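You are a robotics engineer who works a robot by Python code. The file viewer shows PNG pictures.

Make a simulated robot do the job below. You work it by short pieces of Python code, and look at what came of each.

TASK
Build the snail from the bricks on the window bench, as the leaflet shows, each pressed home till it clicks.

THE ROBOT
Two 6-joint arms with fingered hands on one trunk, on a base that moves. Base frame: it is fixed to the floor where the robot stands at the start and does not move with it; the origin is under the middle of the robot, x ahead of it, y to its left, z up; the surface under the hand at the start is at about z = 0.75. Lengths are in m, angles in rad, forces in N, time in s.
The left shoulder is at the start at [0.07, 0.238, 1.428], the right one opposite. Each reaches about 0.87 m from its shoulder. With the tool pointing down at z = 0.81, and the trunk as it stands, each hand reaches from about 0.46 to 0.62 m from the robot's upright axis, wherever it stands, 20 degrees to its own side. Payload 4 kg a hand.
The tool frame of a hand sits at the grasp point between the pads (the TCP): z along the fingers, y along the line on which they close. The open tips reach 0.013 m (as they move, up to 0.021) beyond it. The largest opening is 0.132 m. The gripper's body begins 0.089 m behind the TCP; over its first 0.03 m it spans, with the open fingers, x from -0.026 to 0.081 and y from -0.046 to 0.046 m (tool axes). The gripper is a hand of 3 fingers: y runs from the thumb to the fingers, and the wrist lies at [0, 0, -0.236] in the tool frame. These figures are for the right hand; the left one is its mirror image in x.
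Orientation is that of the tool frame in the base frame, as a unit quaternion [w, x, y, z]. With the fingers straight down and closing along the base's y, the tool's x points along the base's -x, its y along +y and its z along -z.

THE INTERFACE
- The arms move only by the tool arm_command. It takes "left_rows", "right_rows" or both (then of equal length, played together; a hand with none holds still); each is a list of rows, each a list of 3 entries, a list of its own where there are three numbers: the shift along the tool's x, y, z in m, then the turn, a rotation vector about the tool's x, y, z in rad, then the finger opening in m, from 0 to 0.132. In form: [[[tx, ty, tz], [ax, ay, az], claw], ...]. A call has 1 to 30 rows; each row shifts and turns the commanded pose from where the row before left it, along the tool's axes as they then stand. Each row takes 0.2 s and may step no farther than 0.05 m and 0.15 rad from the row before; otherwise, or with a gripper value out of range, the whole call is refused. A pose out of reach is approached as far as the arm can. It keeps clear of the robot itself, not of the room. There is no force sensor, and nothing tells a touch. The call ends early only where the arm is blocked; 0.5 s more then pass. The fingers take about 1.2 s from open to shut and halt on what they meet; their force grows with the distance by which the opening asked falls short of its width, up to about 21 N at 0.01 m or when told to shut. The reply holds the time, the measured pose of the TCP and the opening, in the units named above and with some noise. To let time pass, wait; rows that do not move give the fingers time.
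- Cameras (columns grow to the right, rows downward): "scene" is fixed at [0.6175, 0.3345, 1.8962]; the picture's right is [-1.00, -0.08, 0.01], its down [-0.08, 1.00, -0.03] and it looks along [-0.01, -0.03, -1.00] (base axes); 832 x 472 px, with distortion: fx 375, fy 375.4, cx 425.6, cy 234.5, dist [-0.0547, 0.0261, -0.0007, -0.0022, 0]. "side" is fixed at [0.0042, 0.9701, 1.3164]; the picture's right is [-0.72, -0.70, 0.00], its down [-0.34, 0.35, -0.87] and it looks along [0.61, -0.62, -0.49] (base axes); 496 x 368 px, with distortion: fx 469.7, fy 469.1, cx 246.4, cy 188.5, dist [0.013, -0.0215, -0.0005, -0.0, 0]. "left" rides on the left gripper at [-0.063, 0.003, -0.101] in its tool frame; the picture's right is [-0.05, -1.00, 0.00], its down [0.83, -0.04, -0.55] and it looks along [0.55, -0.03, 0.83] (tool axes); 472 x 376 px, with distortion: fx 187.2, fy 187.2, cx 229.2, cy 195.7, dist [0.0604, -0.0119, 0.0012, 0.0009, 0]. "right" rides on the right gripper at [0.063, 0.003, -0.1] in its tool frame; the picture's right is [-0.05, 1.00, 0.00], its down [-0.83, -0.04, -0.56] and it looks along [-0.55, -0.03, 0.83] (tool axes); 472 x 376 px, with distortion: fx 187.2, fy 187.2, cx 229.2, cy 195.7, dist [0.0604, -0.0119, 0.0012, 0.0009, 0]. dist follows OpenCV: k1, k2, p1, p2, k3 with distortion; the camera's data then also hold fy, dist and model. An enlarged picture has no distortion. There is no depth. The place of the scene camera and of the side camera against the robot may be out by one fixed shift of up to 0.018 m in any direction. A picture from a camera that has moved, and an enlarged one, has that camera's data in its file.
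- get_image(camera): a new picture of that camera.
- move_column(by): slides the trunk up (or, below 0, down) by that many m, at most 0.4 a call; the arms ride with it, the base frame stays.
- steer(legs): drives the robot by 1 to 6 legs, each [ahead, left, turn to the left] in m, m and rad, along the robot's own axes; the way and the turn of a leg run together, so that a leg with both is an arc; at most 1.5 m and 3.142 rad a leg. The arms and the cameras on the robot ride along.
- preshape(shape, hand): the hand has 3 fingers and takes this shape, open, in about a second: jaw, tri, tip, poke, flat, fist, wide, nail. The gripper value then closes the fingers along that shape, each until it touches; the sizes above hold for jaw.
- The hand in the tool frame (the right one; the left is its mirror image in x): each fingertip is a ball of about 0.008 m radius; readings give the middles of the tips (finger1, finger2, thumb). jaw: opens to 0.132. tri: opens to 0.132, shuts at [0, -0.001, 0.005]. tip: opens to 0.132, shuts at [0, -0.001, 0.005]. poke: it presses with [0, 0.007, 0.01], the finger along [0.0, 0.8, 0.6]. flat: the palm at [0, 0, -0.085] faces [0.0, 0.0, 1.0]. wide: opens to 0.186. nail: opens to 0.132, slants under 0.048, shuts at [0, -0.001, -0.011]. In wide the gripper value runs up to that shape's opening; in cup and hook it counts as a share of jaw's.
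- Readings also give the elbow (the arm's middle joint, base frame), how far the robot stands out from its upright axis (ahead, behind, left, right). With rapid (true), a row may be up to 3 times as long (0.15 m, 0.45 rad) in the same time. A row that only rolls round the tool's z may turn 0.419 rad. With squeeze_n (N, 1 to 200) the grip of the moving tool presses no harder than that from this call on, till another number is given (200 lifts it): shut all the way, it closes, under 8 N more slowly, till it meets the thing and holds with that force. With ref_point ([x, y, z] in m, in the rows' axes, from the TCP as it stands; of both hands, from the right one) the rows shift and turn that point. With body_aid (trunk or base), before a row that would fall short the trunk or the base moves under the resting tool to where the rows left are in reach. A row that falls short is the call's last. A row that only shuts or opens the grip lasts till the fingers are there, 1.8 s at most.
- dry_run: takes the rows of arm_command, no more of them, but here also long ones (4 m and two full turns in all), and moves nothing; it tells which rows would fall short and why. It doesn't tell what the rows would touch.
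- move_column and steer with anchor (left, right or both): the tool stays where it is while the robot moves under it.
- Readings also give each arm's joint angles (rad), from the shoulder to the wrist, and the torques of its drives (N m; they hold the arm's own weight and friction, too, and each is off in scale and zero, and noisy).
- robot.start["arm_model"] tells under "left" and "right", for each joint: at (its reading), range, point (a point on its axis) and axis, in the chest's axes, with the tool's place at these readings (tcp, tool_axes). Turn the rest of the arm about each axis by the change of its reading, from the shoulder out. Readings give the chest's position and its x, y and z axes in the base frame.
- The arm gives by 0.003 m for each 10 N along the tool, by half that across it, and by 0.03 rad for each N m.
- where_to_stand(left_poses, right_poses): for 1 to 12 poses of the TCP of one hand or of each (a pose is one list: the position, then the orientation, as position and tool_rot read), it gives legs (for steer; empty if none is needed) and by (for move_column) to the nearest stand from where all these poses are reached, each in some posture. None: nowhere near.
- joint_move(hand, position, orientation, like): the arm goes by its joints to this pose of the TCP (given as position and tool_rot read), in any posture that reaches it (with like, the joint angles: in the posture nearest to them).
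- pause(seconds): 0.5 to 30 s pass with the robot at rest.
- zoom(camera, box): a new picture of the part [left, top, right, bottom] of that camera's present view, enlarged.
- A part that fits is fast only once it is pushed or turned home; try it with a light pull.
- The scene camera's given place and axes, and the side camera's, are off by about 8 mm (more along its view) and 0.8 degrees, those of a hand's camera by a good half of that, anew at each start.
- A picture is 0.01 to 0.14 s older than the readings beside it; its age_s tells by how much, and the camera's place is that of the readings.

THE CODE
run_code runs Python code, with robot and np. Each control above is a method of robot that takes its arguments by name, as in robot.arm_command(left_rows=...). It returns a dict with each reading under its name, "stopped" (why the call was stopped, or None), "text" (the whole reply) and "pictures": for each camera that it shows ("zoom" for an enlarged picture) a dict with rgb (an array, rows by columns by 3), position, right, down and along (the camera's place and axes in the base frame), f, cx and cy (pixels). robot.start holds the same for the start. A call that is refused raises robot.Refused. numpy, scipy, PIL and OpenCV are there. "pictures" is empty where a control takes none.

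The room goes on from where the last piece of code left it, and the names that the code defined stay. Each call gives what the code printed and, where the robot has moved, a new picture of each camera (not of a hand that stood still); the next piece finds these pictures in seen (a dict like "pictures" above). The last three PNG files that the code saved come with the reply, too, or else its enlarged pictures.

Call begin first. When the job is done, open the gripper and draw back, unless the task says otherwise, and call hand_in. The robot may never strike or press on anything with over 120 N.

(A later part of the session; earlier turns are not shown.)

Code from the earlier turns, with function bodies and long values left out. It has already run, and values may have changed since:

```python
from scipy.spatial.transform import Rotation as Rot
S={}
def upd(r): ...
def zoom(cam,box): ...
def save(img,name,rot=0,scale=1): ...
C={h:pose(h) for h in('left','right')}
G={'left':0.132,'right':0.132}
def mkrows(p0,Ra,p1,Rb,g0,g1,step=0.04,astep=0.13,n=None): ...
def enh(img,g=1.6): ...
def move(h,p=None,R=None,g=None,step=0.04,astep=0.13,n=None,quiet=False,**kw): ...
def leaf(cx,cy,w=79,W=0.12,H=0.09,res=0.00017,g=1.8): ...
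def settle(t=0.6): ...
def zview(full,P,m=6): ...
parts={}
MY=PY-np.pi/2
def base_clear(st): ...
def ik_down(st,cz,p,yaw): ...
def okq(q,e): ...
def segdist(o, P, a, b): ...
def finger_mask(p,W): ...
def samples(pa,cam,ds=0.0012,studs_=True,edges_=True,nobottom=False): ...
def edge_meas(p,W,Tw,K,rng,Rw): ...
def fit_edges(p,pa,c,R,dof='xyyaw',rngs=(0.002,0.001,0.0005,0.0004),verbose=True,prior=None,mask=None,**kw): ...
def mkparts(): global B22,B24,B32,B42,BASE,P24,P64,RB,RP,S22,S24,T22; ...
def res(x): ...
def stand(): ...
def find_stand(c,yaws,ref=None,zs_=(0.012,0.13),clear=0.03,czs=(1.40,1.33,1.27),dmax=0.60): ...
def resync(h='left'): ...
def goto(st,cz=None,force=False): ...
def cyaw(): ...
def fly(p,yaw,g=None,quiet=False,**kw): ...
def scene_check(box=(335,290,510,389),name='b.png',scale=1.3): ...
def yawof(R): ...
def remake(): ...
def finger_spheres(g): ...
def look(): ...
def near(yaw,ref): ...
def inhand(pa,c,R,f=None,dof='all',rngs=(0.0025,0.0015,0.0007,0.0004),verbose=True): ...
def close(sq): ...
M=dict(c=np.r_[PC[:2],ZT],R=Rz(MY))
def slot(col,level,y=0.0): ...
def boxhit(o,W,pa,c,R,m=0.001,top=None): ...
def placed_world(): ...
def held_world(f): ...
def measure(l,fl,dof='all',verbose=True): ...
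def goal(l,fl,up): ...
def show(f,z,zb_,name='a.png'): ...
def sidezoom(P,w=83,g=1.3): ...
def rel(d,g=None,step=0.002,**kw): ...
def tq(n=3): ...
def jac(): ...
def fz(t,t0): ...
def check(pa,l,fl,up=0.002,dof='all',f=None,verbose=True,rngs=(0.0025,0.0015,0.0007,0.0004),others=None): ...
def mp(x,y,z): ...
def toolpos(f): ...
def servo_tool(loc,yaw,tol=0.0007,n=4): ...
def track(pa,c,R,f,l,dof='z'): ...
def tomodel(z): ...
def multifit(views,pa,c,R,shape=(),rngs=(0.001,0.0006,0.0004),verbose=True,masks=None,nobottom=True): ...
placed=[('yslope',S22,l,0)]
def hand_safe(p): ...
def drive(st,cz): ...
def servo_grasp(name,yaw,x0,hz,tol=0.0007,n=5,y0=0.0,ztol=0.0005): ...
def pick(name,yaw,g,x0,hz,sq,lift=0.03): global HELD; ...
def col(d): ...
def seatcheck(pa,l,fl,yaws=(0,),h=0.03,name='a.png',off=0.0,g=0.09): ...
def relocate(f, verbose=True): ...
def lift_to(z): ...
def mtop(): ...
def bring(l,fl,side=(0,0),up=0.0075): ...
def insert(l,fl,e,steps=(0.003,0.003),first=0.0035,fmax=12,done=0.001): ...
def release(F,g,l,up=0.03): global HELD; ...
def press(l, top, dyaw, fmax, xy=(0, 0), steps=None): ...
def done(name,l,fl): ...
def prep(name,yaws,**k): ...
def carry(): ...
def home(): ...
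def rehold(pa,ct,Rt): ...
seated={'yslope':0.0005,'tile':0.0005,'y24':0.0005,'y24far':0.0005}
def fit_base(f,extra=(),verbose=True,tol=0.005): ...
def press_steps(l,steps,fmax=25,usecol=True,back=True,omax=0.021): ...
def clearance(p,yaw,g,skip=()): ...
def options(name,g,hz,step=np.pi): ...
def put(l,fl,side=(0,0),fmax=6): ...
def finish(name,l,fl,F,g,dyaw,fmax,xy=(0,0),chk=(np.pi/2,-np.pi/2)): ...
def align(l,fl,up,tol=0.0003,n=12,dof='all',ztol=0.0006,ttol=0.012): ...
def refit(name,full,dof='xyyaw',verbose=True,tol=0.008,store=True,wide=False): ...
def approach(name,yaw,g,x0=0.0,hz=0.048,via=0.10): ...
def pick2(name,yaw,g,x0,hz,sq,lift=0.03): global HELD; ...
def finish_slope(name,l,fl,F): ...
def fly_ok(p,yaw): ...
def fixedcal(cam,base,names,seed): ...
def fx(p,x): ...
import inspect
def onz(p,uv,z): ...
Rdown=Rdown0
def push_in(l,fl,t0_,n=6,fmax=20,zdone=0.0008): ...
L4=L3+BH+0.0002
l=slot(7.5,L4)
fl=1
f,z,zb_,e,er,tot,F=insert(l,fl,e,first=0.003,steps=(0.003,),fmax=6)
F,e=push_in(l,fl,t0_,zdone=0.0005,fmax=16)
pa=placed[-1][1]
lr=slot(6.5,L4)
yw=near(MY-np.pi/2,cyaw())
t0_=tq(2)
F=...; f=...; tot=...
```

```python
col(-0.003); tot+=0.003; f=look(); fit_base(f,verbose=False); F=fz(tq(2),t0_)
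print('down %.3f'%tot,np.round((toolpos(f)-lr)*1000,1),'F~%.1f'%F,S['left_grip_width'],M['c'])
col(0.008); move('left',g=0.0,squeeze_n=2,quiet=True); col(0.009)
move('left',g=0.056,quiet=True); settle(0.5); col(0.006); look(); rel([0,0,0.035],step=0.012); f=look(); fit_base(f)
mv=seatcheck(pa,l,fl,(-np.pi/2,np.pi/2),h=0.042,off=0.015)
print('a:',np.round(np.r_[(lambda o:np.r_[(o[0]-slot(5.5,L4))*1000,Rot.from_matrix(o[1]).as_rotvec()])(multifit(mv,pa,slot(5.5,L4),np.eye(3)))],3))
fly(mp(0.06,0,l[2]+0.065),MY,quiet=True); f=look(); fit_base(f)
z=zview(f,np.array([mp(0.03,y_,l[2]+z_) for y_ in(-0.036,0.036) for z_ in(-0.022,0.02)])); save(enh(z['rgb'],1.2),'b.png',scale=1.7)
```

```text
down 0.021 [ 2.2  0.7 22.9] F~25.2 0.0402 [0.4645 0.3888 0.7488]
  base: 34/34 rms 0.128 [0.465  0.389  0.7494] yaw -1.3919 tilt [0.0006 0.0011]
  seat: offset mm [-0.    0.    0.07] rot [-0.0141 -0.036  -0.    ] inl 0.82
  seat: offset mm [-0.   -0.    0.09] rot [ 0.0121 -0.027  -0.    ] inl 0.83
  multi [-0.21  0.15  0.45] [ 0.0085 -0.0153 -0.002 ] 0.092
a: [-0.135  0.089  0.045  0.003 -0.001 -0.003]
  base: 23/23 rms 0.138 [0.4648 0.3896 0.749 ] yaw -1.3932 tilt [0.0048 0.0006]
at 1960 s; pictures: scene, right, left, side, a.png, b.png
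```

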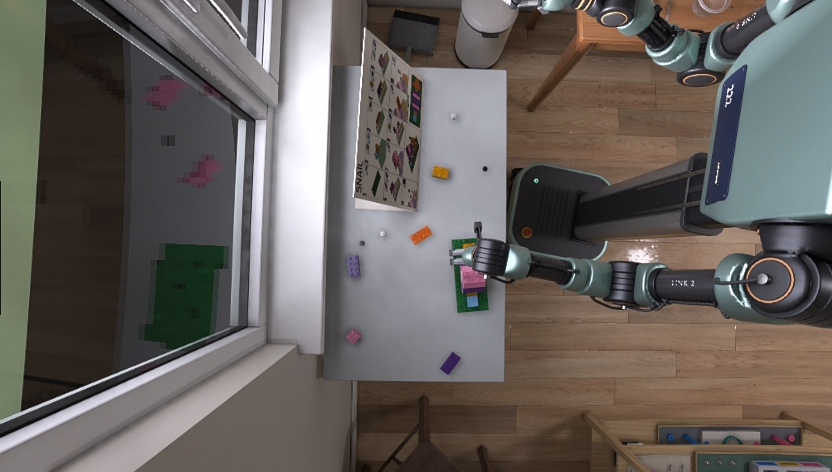

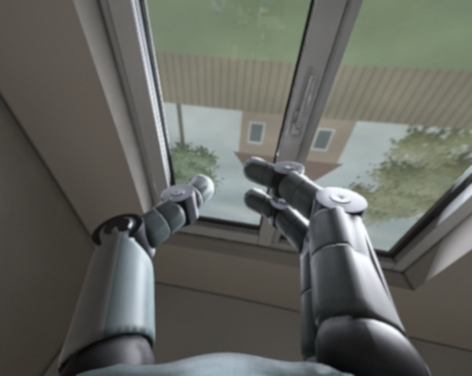

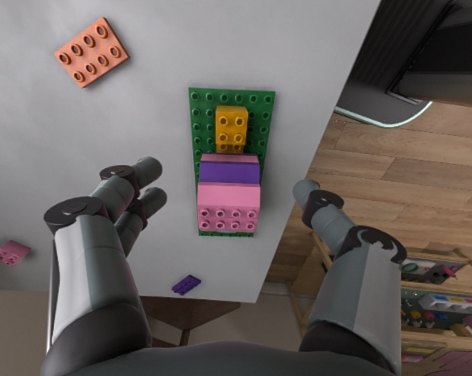

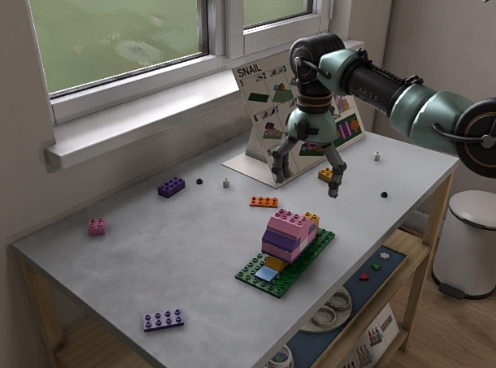

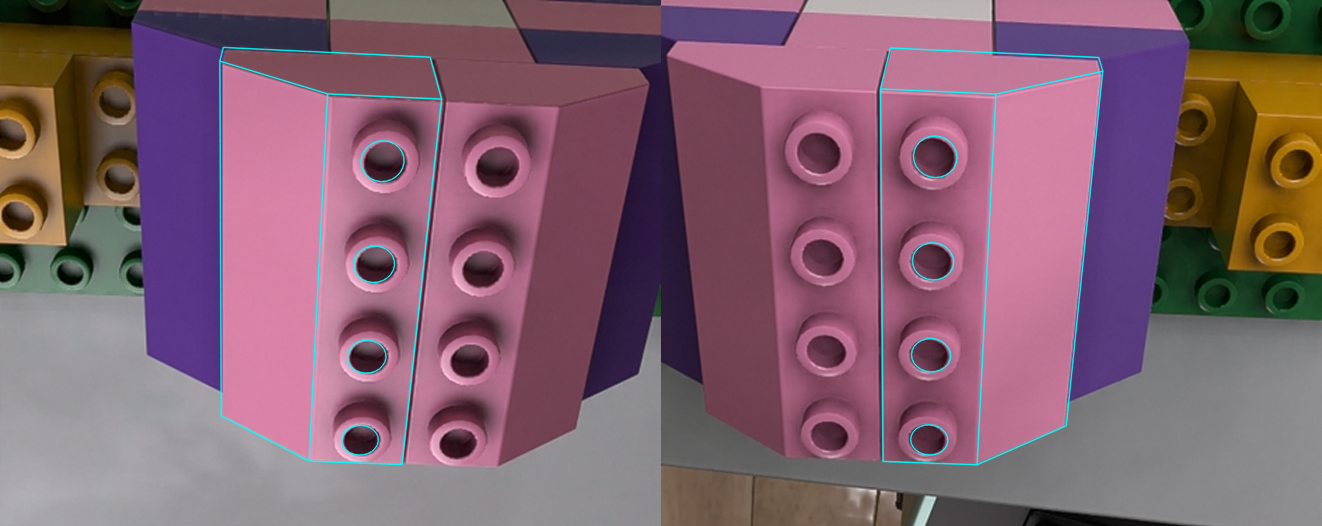

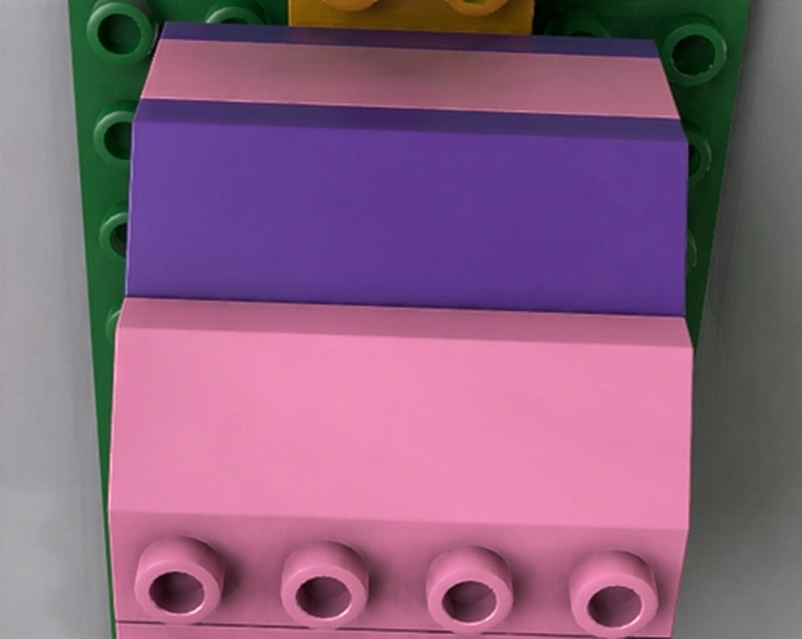

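```python
save(sidezoom(mp(0.005,-0.02,0.06),w=83),'a.png',scale=2)
def peek(tgt,dyaw,tilt,dist=0.13,**kw):
    # camera looks at tgt (model frame) from the side dyaw; hand leaned outward by tilt
    yw=near(yawof(M['R'])+dyaw,cyaw()); R=Rdown(yw)@Rot.from_rotvec([0,tilt,0]).as_matrix()
    d=R@np.array([0.55,-0.03,0.83]); campos=mp(*tgt)-d*dist
    p=campos-R@np.array([-0.063,0.003,-0.101]); return p,R,d,campos
for tl in (0.5,0.7,0.85):
    p_,R_,d_,cp=peek(l+[0.016,0,0],0,tl); print(tl,np.round(d_,2),np.round(M['R'].T@(p_-M['c']),3),np.round(M['R'].T@(cp-M['c']),3))
```

```text
0.5 [-0.19  0.86 -0.46] [0.043 0.001 0.073] [0.146 0.004 0.132]
0.7 [-0.2   0.94 -0.28] [0.043 0.001 0.071] [0.156 0.004 0.108]
0.85 [-0.2   0.97 -0.13] [0.043 0.001 0.07 ] [0.16  0.004 0.089]
at 1960 s; pictures: a.png
```

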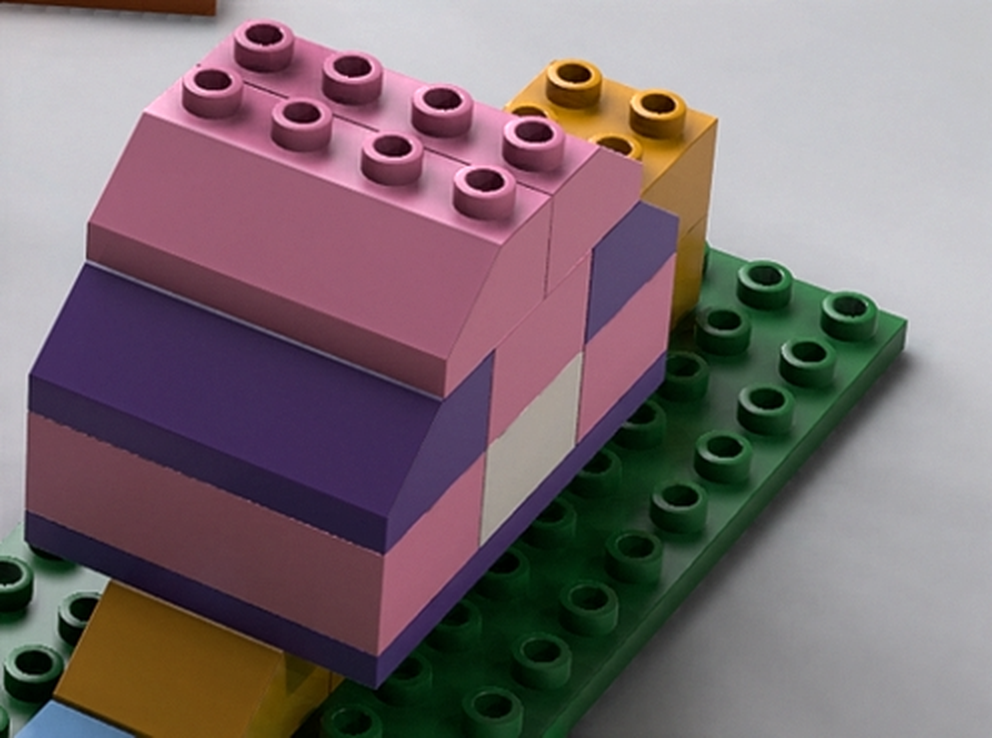

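```python
fly(mp(0,-0.06,0.135),MY-np.pi/2,g=0.11,quiet=True)
p_,R_,d_,cp=peek([0.01,-0.032,0.06],-np.pi/2,0.65,dist=0.165); p_=p_+[0,0,0.02]
print(np.round(M['R'].T@(p_-M['c']),3),np.round(d_,2))
rows=mkrows(*C['left'],p_,R_,G['left'],G['left']); t=robot.dry_run(left_rows=rows)['text']; print(t)
```

```text
[ 0.012 -0.076  0.092] [ 0.92  0.2  -0.33]
every row is in reach
left fingertips at the last pose, as now bent (base frame): [[0.397, 0.303, 0.829], [0.416, 0.306, 0.843], [0.383, 0.428, 0.838]]
at 1963 s; pictures: scene, left, side
```

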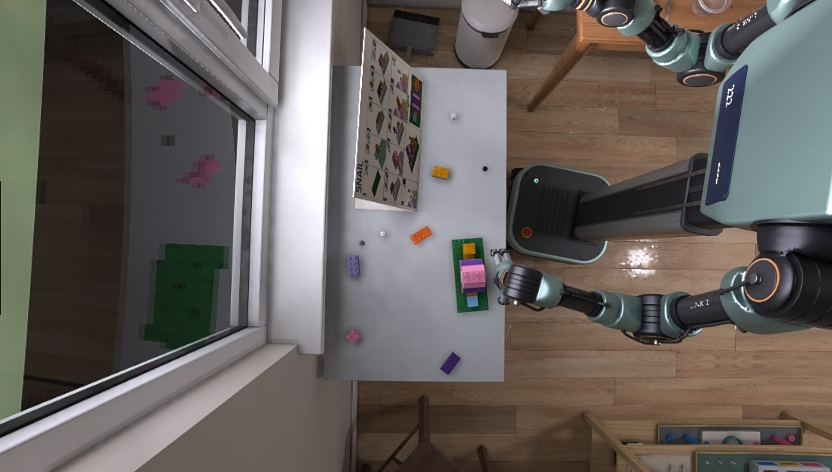

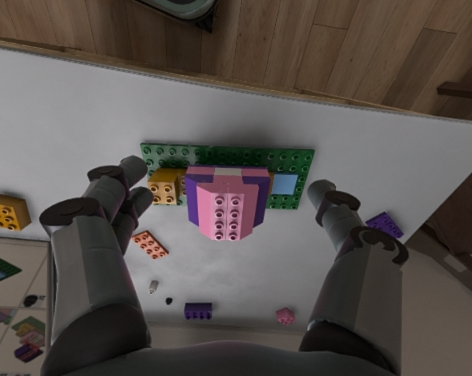

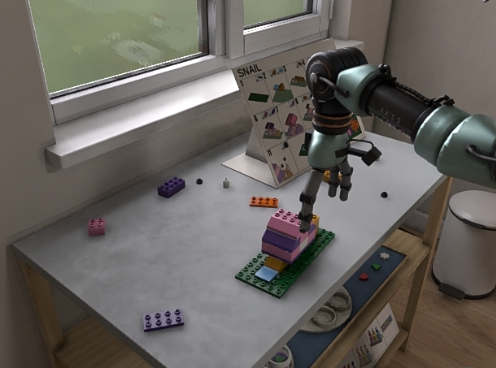

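```python
move('left',p_,R_,step=0.015,astep=0.1)
f=look()
z=zview(f,np.array([mp(x_,-0.032,z_) for x_ in(-0.05,0.05) for z_ in(0.025,0.095)]),m=2); save(enh(z['rgb'],1.3),'a.png',rot=180,scale=2)
z=zview(f,np.array([mp(x_,-0.032,z_) for x_ in(0.0,0.05) for z_ in(0.045,0.08)]),m=2); save(enh(z['rgb'],1.3),'b.png',rot=180,scale=2)
```

```text
left at [0.3917 0.3637 0.8425] err mm [-0.6 -0.5  1.8] rot err [ 0.002  0.002 -0.003] grip 0.1088 t 1964.6
at 1965 s; pictures: scene, left, side, a.png, b.png
```

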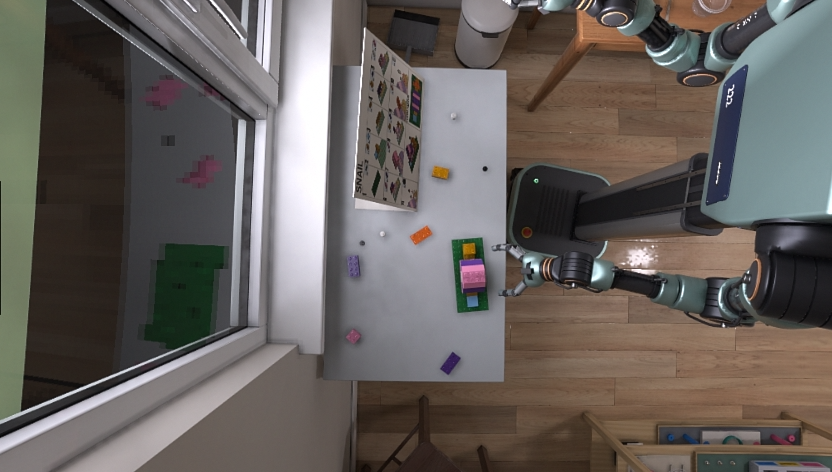

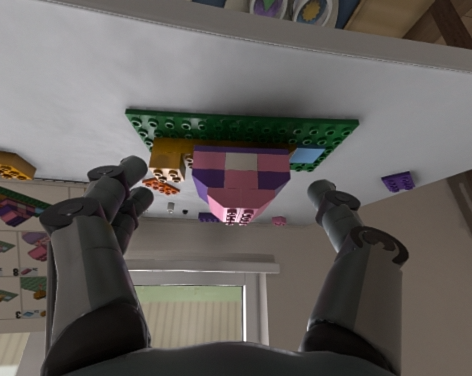

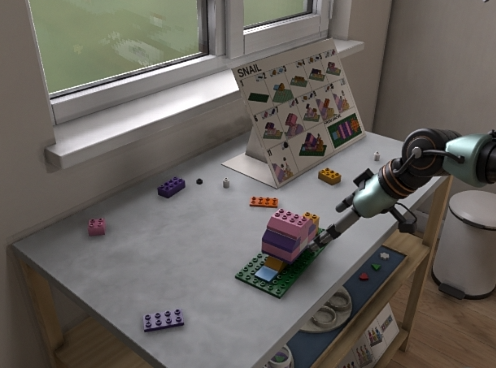

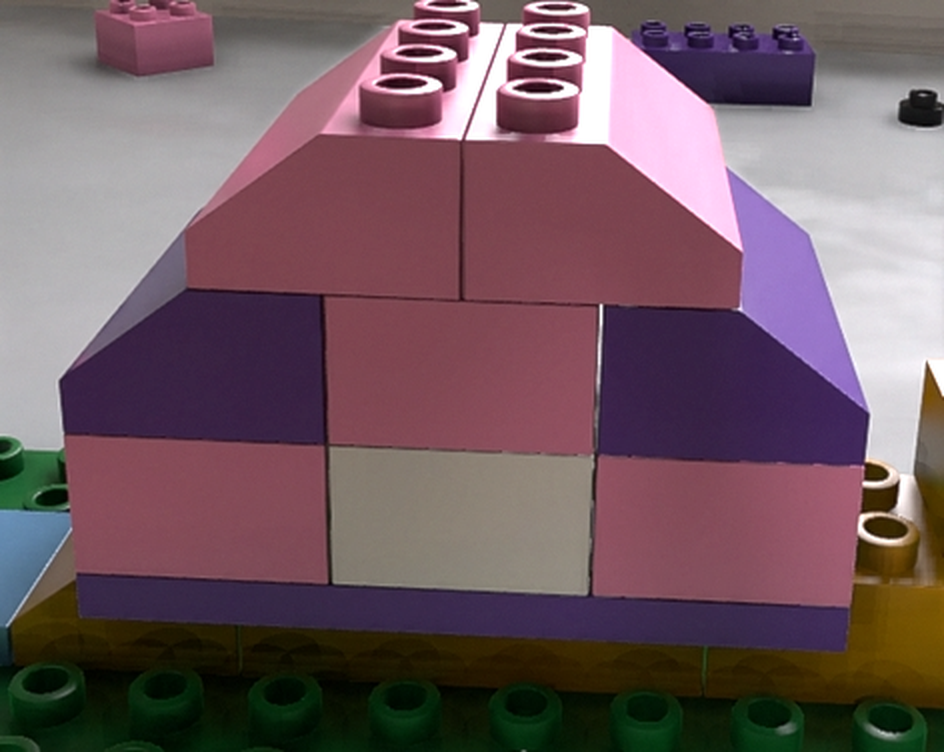

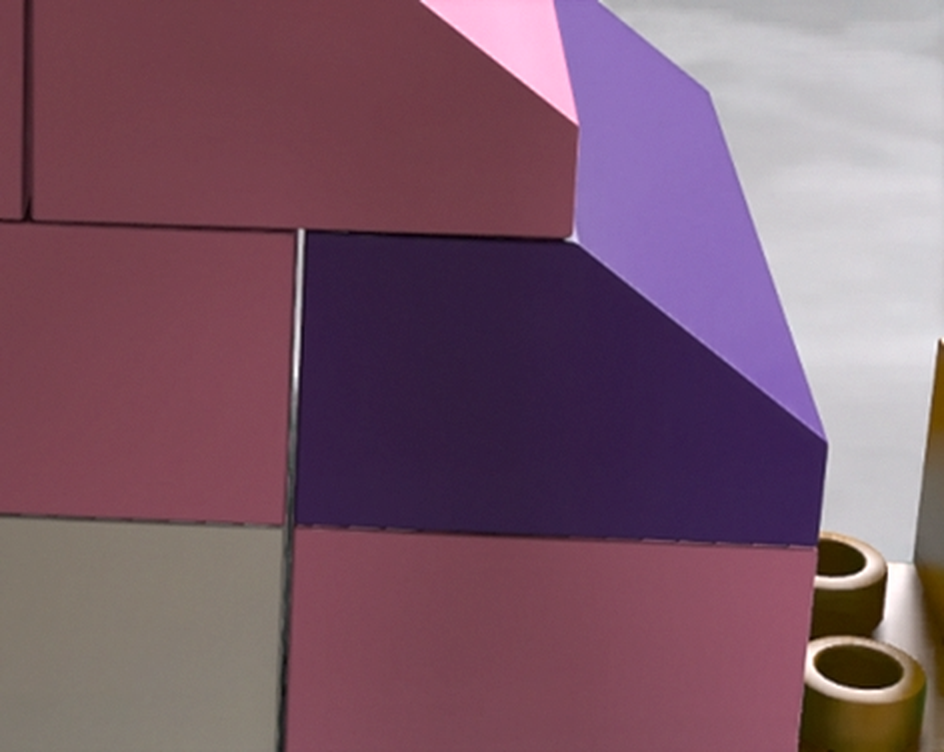

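```python
seated['kslope_b']=0.0002
move('left',mp(0,-0.06,0.14),Rdown(MY-np.pi/2),step=0.015,astep=0.1,quiet=True); look()
import glob,os
print([ (f_,os.path.getsize(f_)) for f_ in sorted(glob.glob('*.png')) if not f_[0].isdigit()])
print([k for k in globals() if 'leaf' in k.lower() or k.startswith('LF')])
options('y23',0.048,0.019); options('y23',0.064,0.019); pa=parts['y23']['pa']; print(pa.a,pa.b,pa.h,pa.kind,len(pa.studs))
for n in parts: pa=parts[n]['pa']; print(n,pa.a,pa.b,pa.h,pa.kind,len(pa.studs))
```

```text
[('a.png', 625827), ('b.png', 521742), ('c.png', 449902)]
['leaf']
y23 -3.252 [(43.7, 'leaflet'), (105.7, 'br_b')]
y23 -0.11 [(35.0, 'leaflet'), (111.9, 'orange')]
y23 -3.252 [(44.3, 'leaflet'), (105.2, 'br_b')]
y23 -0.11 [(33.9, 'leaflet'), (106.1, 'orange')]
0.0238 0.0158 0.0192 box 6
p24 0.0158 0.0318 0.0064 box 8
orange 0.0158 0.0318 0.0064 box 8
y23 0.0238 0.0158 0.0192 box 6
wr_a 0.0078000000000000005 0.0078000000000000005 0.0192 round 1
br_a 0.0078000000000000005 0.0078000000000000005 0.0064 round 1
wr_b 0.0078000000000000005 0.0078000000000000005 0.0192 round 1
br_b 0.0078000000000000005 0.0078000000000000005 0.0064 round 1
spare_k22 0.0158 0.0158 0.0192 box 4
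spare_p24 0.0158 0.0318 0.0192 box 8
at 1967 s; pictures: scene, left, side
```

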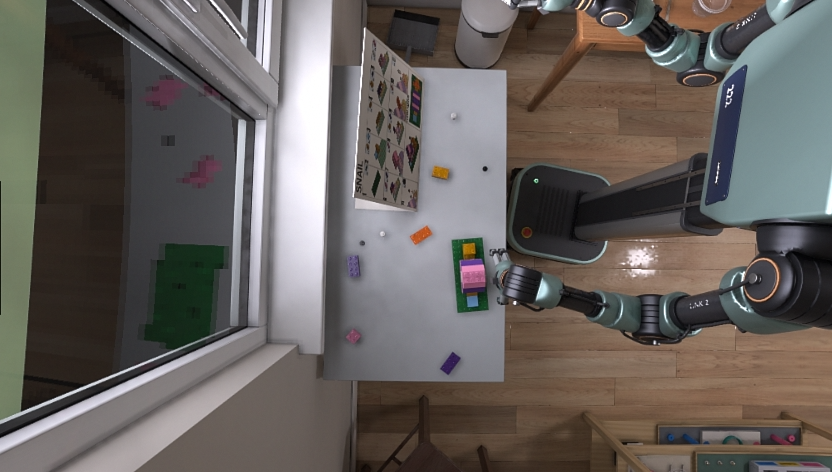

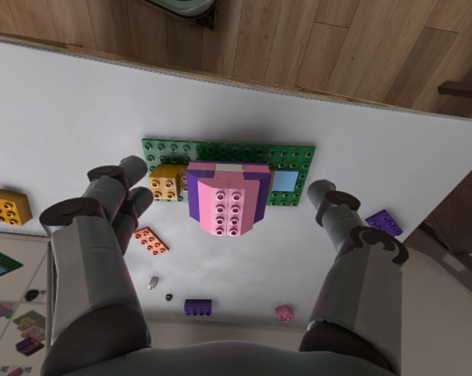

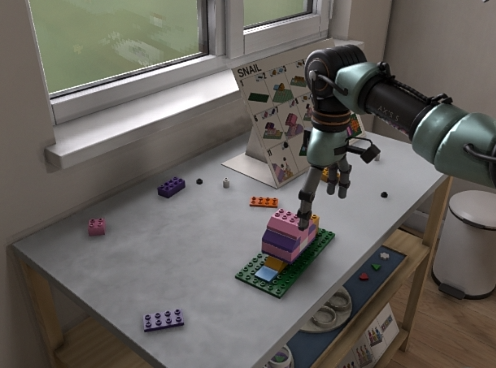

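```python
print(type(leaf), (list(leaf.keys()) if isinstance(leaf,dict) else (len(leaf) if hasattr(leaf,'__len__') else leaf)))
big=[(k,v.shape) for k,v in globals().items() if isinstance(v,np.ndarray) and v.ndim==3 and v.dtype==np.uint8]
print(big)
pics=[(k,v['rgb'].shape) for k,v in globals().items() if isinstance(v,dict) and 'rgb' in v]; print(pics)
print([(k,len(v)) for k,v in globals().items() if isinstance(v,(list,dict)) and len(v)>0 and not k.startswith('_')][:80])
```

```text
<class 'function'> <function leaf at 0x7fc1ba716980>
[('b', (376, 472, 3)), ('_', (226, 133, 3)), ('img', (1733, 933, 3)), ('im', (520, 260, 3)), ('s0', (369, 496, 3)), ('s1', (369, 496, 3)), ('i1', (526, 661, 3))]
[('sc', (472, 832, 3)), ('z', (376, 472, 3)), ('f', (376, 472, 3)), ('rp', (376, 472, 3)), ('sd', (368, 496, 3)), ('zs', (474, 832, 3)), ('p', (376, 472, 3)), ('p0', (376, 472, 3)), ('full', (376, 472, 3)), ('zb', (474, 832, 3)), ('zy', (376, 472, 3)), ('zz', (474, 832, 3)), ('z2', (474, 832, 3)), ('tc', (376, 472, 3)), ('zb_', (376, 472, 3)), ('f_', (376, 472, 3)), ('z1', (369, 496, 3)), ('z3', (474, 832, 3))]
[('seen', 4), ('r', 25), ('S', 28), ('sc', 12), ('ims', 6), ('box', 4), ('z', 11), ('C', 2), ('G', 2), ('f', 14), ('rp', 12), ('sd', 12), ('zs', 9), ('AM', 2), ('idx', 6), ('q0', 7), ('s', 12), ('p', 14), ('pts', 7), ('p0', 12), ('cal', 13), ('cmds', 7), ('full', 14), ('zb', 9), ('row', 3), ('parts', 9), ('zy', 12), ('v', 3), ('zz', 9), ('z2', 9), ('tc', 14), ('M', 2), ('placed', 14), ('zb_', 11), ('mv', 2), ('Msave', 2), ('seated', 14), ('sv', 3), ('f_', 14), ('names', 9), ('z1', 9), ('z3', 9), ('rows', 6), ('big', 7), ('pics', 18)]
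at 1967 s; pictures: none, as the robot has not moved
```

```python
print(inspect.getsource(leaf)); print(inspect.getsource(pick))
yaw=prep('y23',[-3.252])
h=stand()[2]
p_=np.array([0.53,0.06,0.90]); R_=Rdown(-3.10)@Rot.from_rotvec([0,0.45,0]).as_matrix()
fly([0.53,0.08,0.90],-3.1,g=0.13,quiet=True)
rows=mkrows(*C['left'],p_,R_,G['left'],G['left']); t=robot.dry_run(left_rows=rows)['text']; print(t)
if 'every row' in t: move('left',p_,R_)
f=look(); save(enh(f['rgb'],1.2),'a.png',rot=180,scale=2)
```

```text
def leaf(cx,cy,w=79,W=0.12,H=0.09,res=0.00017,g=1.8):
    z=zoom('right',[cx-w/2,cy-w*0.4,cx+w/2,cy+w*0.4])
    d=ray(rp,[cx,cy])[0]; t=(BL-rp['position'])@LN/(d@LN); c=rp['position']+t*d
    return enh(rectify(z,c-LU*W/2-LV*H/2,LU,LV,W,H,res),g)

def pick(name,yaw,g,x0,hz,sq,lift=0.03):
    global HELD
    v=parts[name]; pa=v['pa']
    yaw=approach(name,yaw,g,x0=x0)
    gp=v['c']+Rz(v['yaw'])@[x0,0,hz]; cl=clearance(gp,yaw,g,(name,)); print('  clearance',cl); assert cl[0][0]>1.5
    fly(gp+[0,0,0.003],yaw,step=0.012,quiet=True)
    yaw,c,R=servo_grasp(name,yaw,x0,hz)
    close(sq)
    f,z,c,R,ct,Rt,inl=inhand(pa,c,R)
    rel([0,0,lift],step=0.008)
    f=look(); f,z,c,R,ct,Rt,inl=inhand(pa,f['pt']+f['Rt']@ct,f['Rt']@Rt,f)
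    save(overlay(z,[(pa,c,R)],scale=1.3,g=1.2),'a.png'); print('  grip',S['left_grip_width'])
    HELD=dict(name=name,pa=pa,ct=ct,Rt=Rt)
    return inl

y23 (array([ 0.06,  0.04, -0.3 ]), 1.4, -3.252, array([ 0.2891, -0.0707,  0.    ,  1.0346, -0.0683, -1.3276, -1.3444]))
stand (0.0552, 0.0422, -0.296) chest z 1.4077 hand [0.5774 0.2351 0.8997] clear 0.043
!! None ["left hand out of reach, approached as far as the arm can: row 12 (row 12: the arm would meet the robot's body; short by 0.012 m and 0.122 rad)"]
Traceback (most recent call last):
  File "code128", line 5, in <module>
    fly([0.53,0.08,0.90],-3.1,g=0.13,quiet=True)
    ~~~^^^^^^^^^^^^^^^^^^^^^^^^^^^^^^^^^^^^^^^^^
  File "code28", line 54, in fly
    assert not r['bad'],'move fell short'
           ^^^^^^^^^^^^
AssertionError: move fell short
at 1976 s; pictures: scene, right, left, side
```

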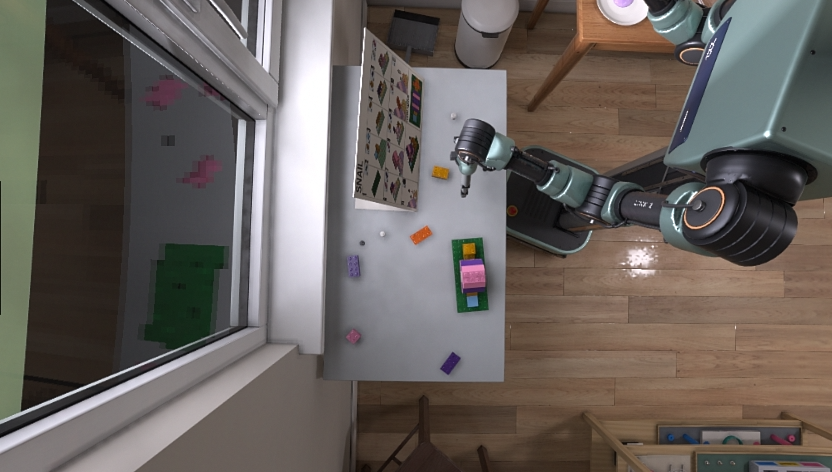

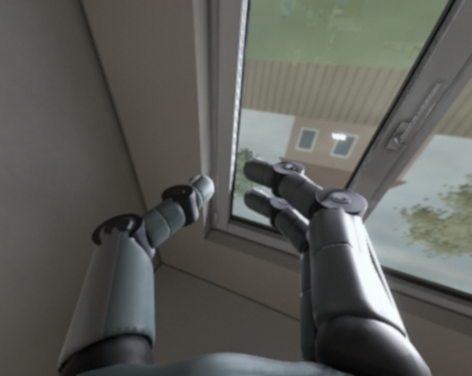

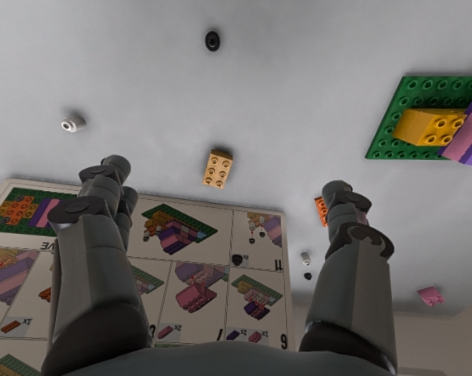

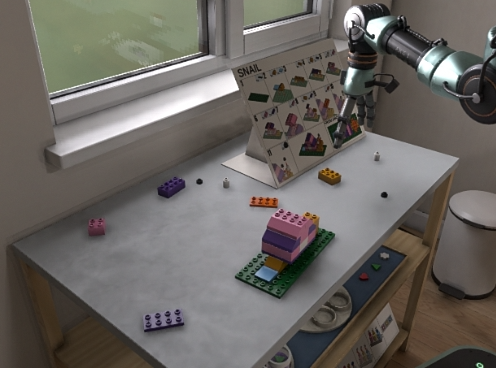

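```python
r=upd(robot.steer(legs=[[-0.10,-0.04,0]])); resync(); print(stand(),C['left'][0])
p_=np.array([0.55,0.06,0.89]); R_=Rdown(-3.10)@Rot.from_rotvec([0,0.5,0]).as_matrix()
rows=mkrows(*C['left'],p_,R_,G['left'],G['left']); t=robot.dry_run(left_rows=rows)['text']; print(t)
if 'every row' in t: move('left',p_,R_)
f=look(); save(enh(f['rgb'],1.2),'a.png',rot=180,scale=2)
```

```text
(-0.0517, 0.0332, -0.299) [0.4255 0.0815 0.9003]
left hand would fall short: row 1, 2, 3, 4 (row 1: the arm would meet the robot's body; short by 0.028 m and 0.105 rad; no clear posture reaches the last pose from here; it does with the base -0.1 m ahead and 0.0 to the left; it does with the tool turned by [-0.157, -0.192, -0.087] rad about the base axes; with body_aid the robot looks for a place from which the rows are in reach)
left fingertips at the last pose, as now bent (base frame): [[0.545, -0.012, 0.88], [0.566, -0.012, 0.891], [0.549, 0.135, 0.887]]
at 1979 s; pictures: scene, right, left, side, a.png
```

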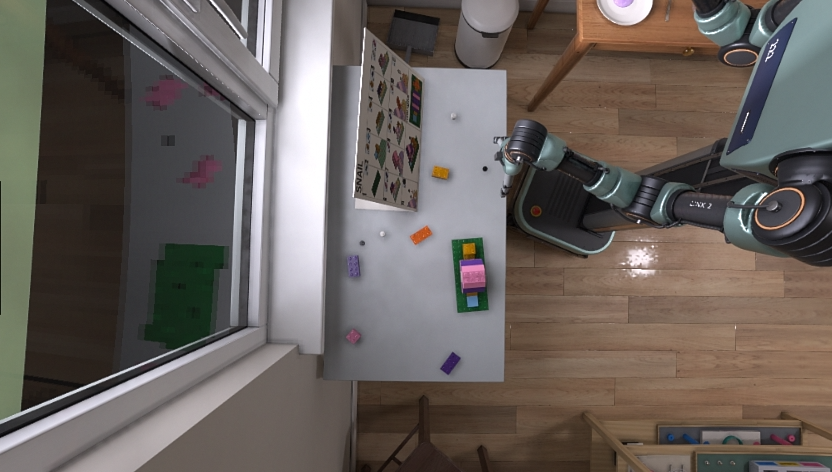

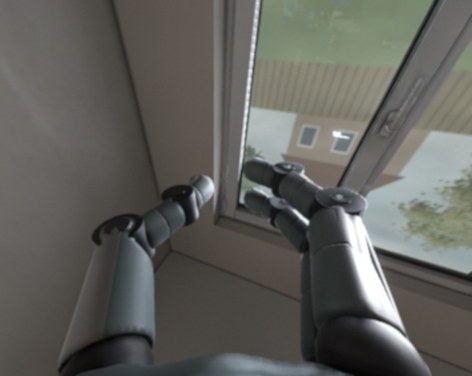

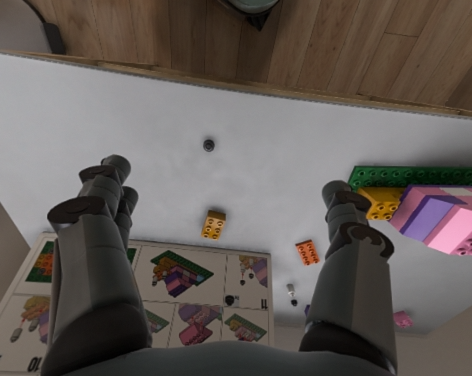

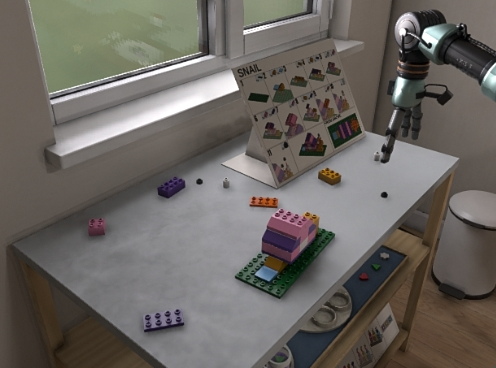

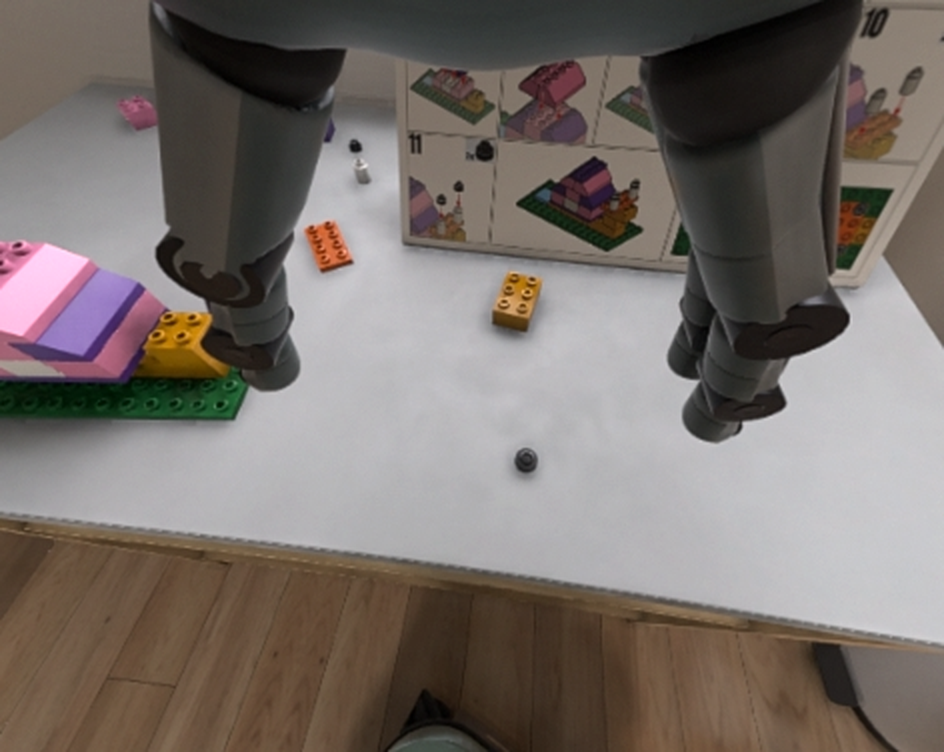

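```python
print(fly_ok([0.47,0.17,0.90],-2.6)); fly([0.47,0.17,0.90],-2.6,g=0.06)
ims=[]
for cx,cy in ((390,120),(405,165),(410,95)):
    zs=zoom('scene',[cx-69,cy-39,cx+69,cy+39]); ims.append(zs)
for i,(zs,nm) in enumerate(zip(ims,('a.png','b.png','c.png'))):
    im=enh(zs['rgb'],1.3)[:,200:640]; save(im,nm,rot=-90,scale=2.2)
```

```text
every row is in reach
left fingertips at the last pose, as now bent (base frame): [[0.497, 0.102, 0.895], [0.517, 0.114, 0.895], [0.431, 0.234, 0.896]]
left at [0.4708 0.1715 0.8999] err mm [ 0.8  1.5 -0.1] rot err [ 0.003 -0.003 -0.001] grip 0.0668 t 1980.5
at 1981 s; pictures: scene, left, side, a.png, b.png, c.png
```

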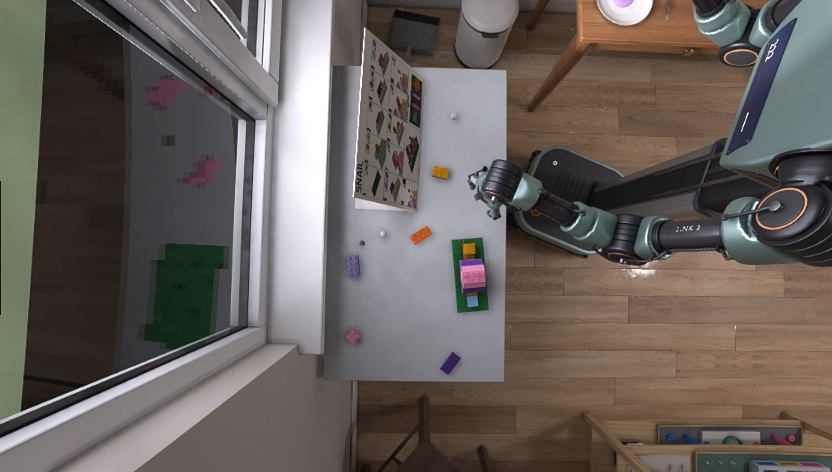

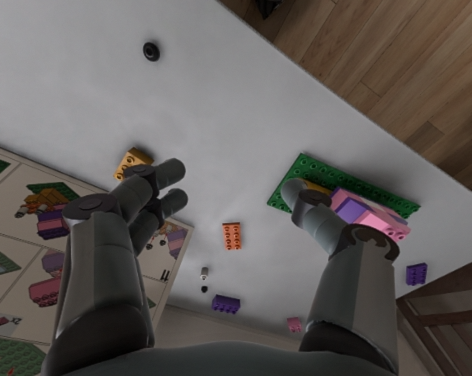

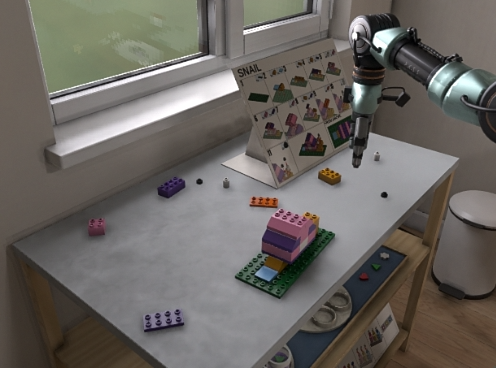

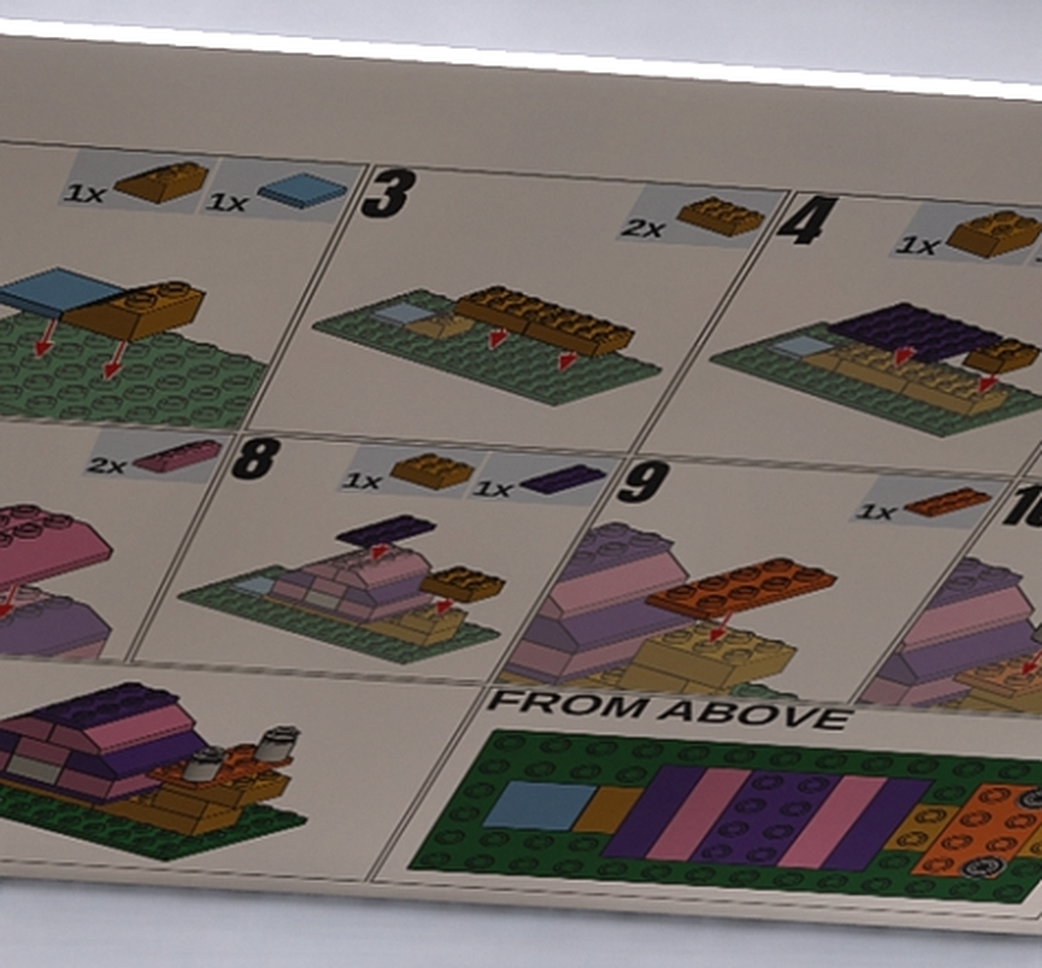

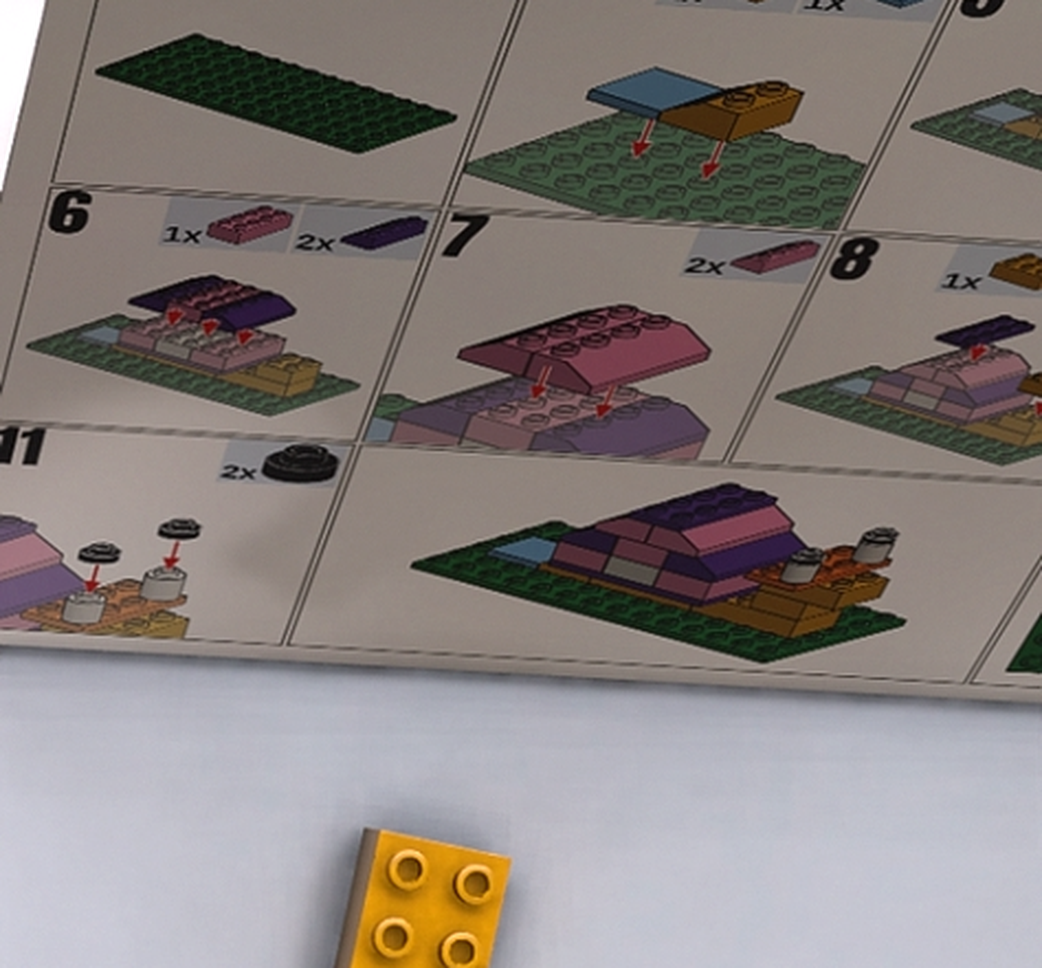

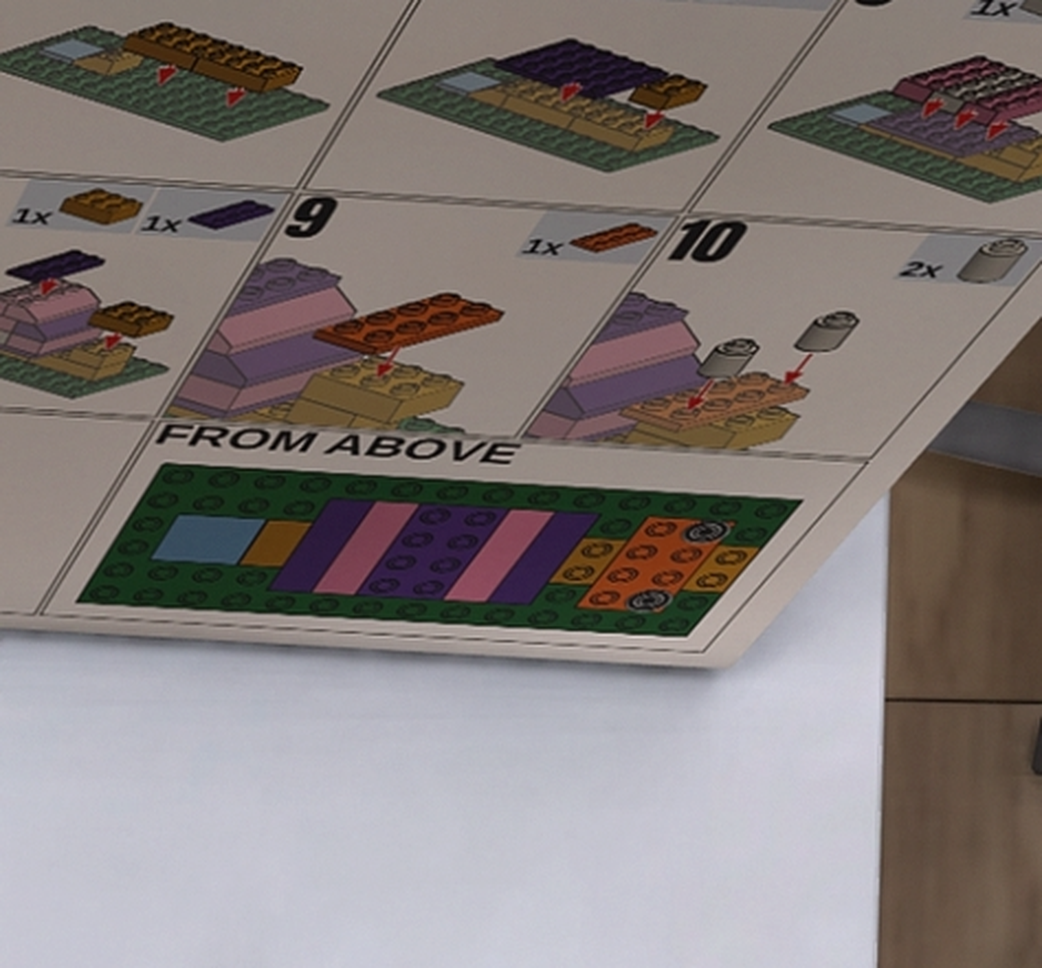

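```python
st=(0.04,0.02,-0.35); print(base_clear(st),[np.round(ik_down(st,1.40,parts['y23']['c']+[0,0,z_],-3.252)[0],2) for z_ in(0.015,0.1,0.14)])
drive(st,1.40); parts['y23']['yaw']=-3.252
pick('y23',-3.252,0.048,-0.007,0.019,15)
```

```text
0.055439686762198945 [array([ 0.29,  0.03,  0.  ,  1.05,  0.03, -1.34, -1.35]), array([ 0.23,  0.03,  0.  ,  1.4 ,  0.04, -1.63, -1.34]), array([ 0.24,  0.04,  0.  ,  1.52,  0.04, -1.76, -1.33])]
stand (0.0421, 0.0214, -0.349) chest z 1.408 hand [0.5702 0.1905 0.8993] clear 0.053
  y23 inl 0.84 [0.5858 0.0865 0.75  ] yaw 3.0284 shift mm [ 0.4 -1.8  0. ] dyaw -0.003
  y23 inl 0.98 [0.586  0.0866 0.7491] yaw 3.0306 shift mm [ 0.2  0.1 -0.9] dyaw 0.002
  clearance [(37.1, 'leaflet'), (112.4, 'orange')]
  grasp err [ 0.14  0.16 -3.38] dyaw -0.001 inl 0.96 z 0.7493
  grasp err [-0.06 -0.35 -0.31] dyaw 0.008 inl 0.97 z 0.7495
  grip 0.0276 [[-0.0121, 0.0226, 0.0043], [0.0122, 0.0222, 0.0042], [0.0003, -0.0196, 0.0041]]
  in hand: inl 0.98 c(tool mm) [-6.91  0.96 18.32] tilt(world) [ 0.0129 -0.0075] yaw-hand 0.0001 z 0.7505
  in hand: inl 0.96 c(tool mm) [-6.95  0.97 18.26] tilt(world) [ 0.0146 -0.0062] yaw-hand -0.0007 z 0.7802
  grip 0.0276
at 1997 s; pictures: scene, right, left, side, a.png
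```

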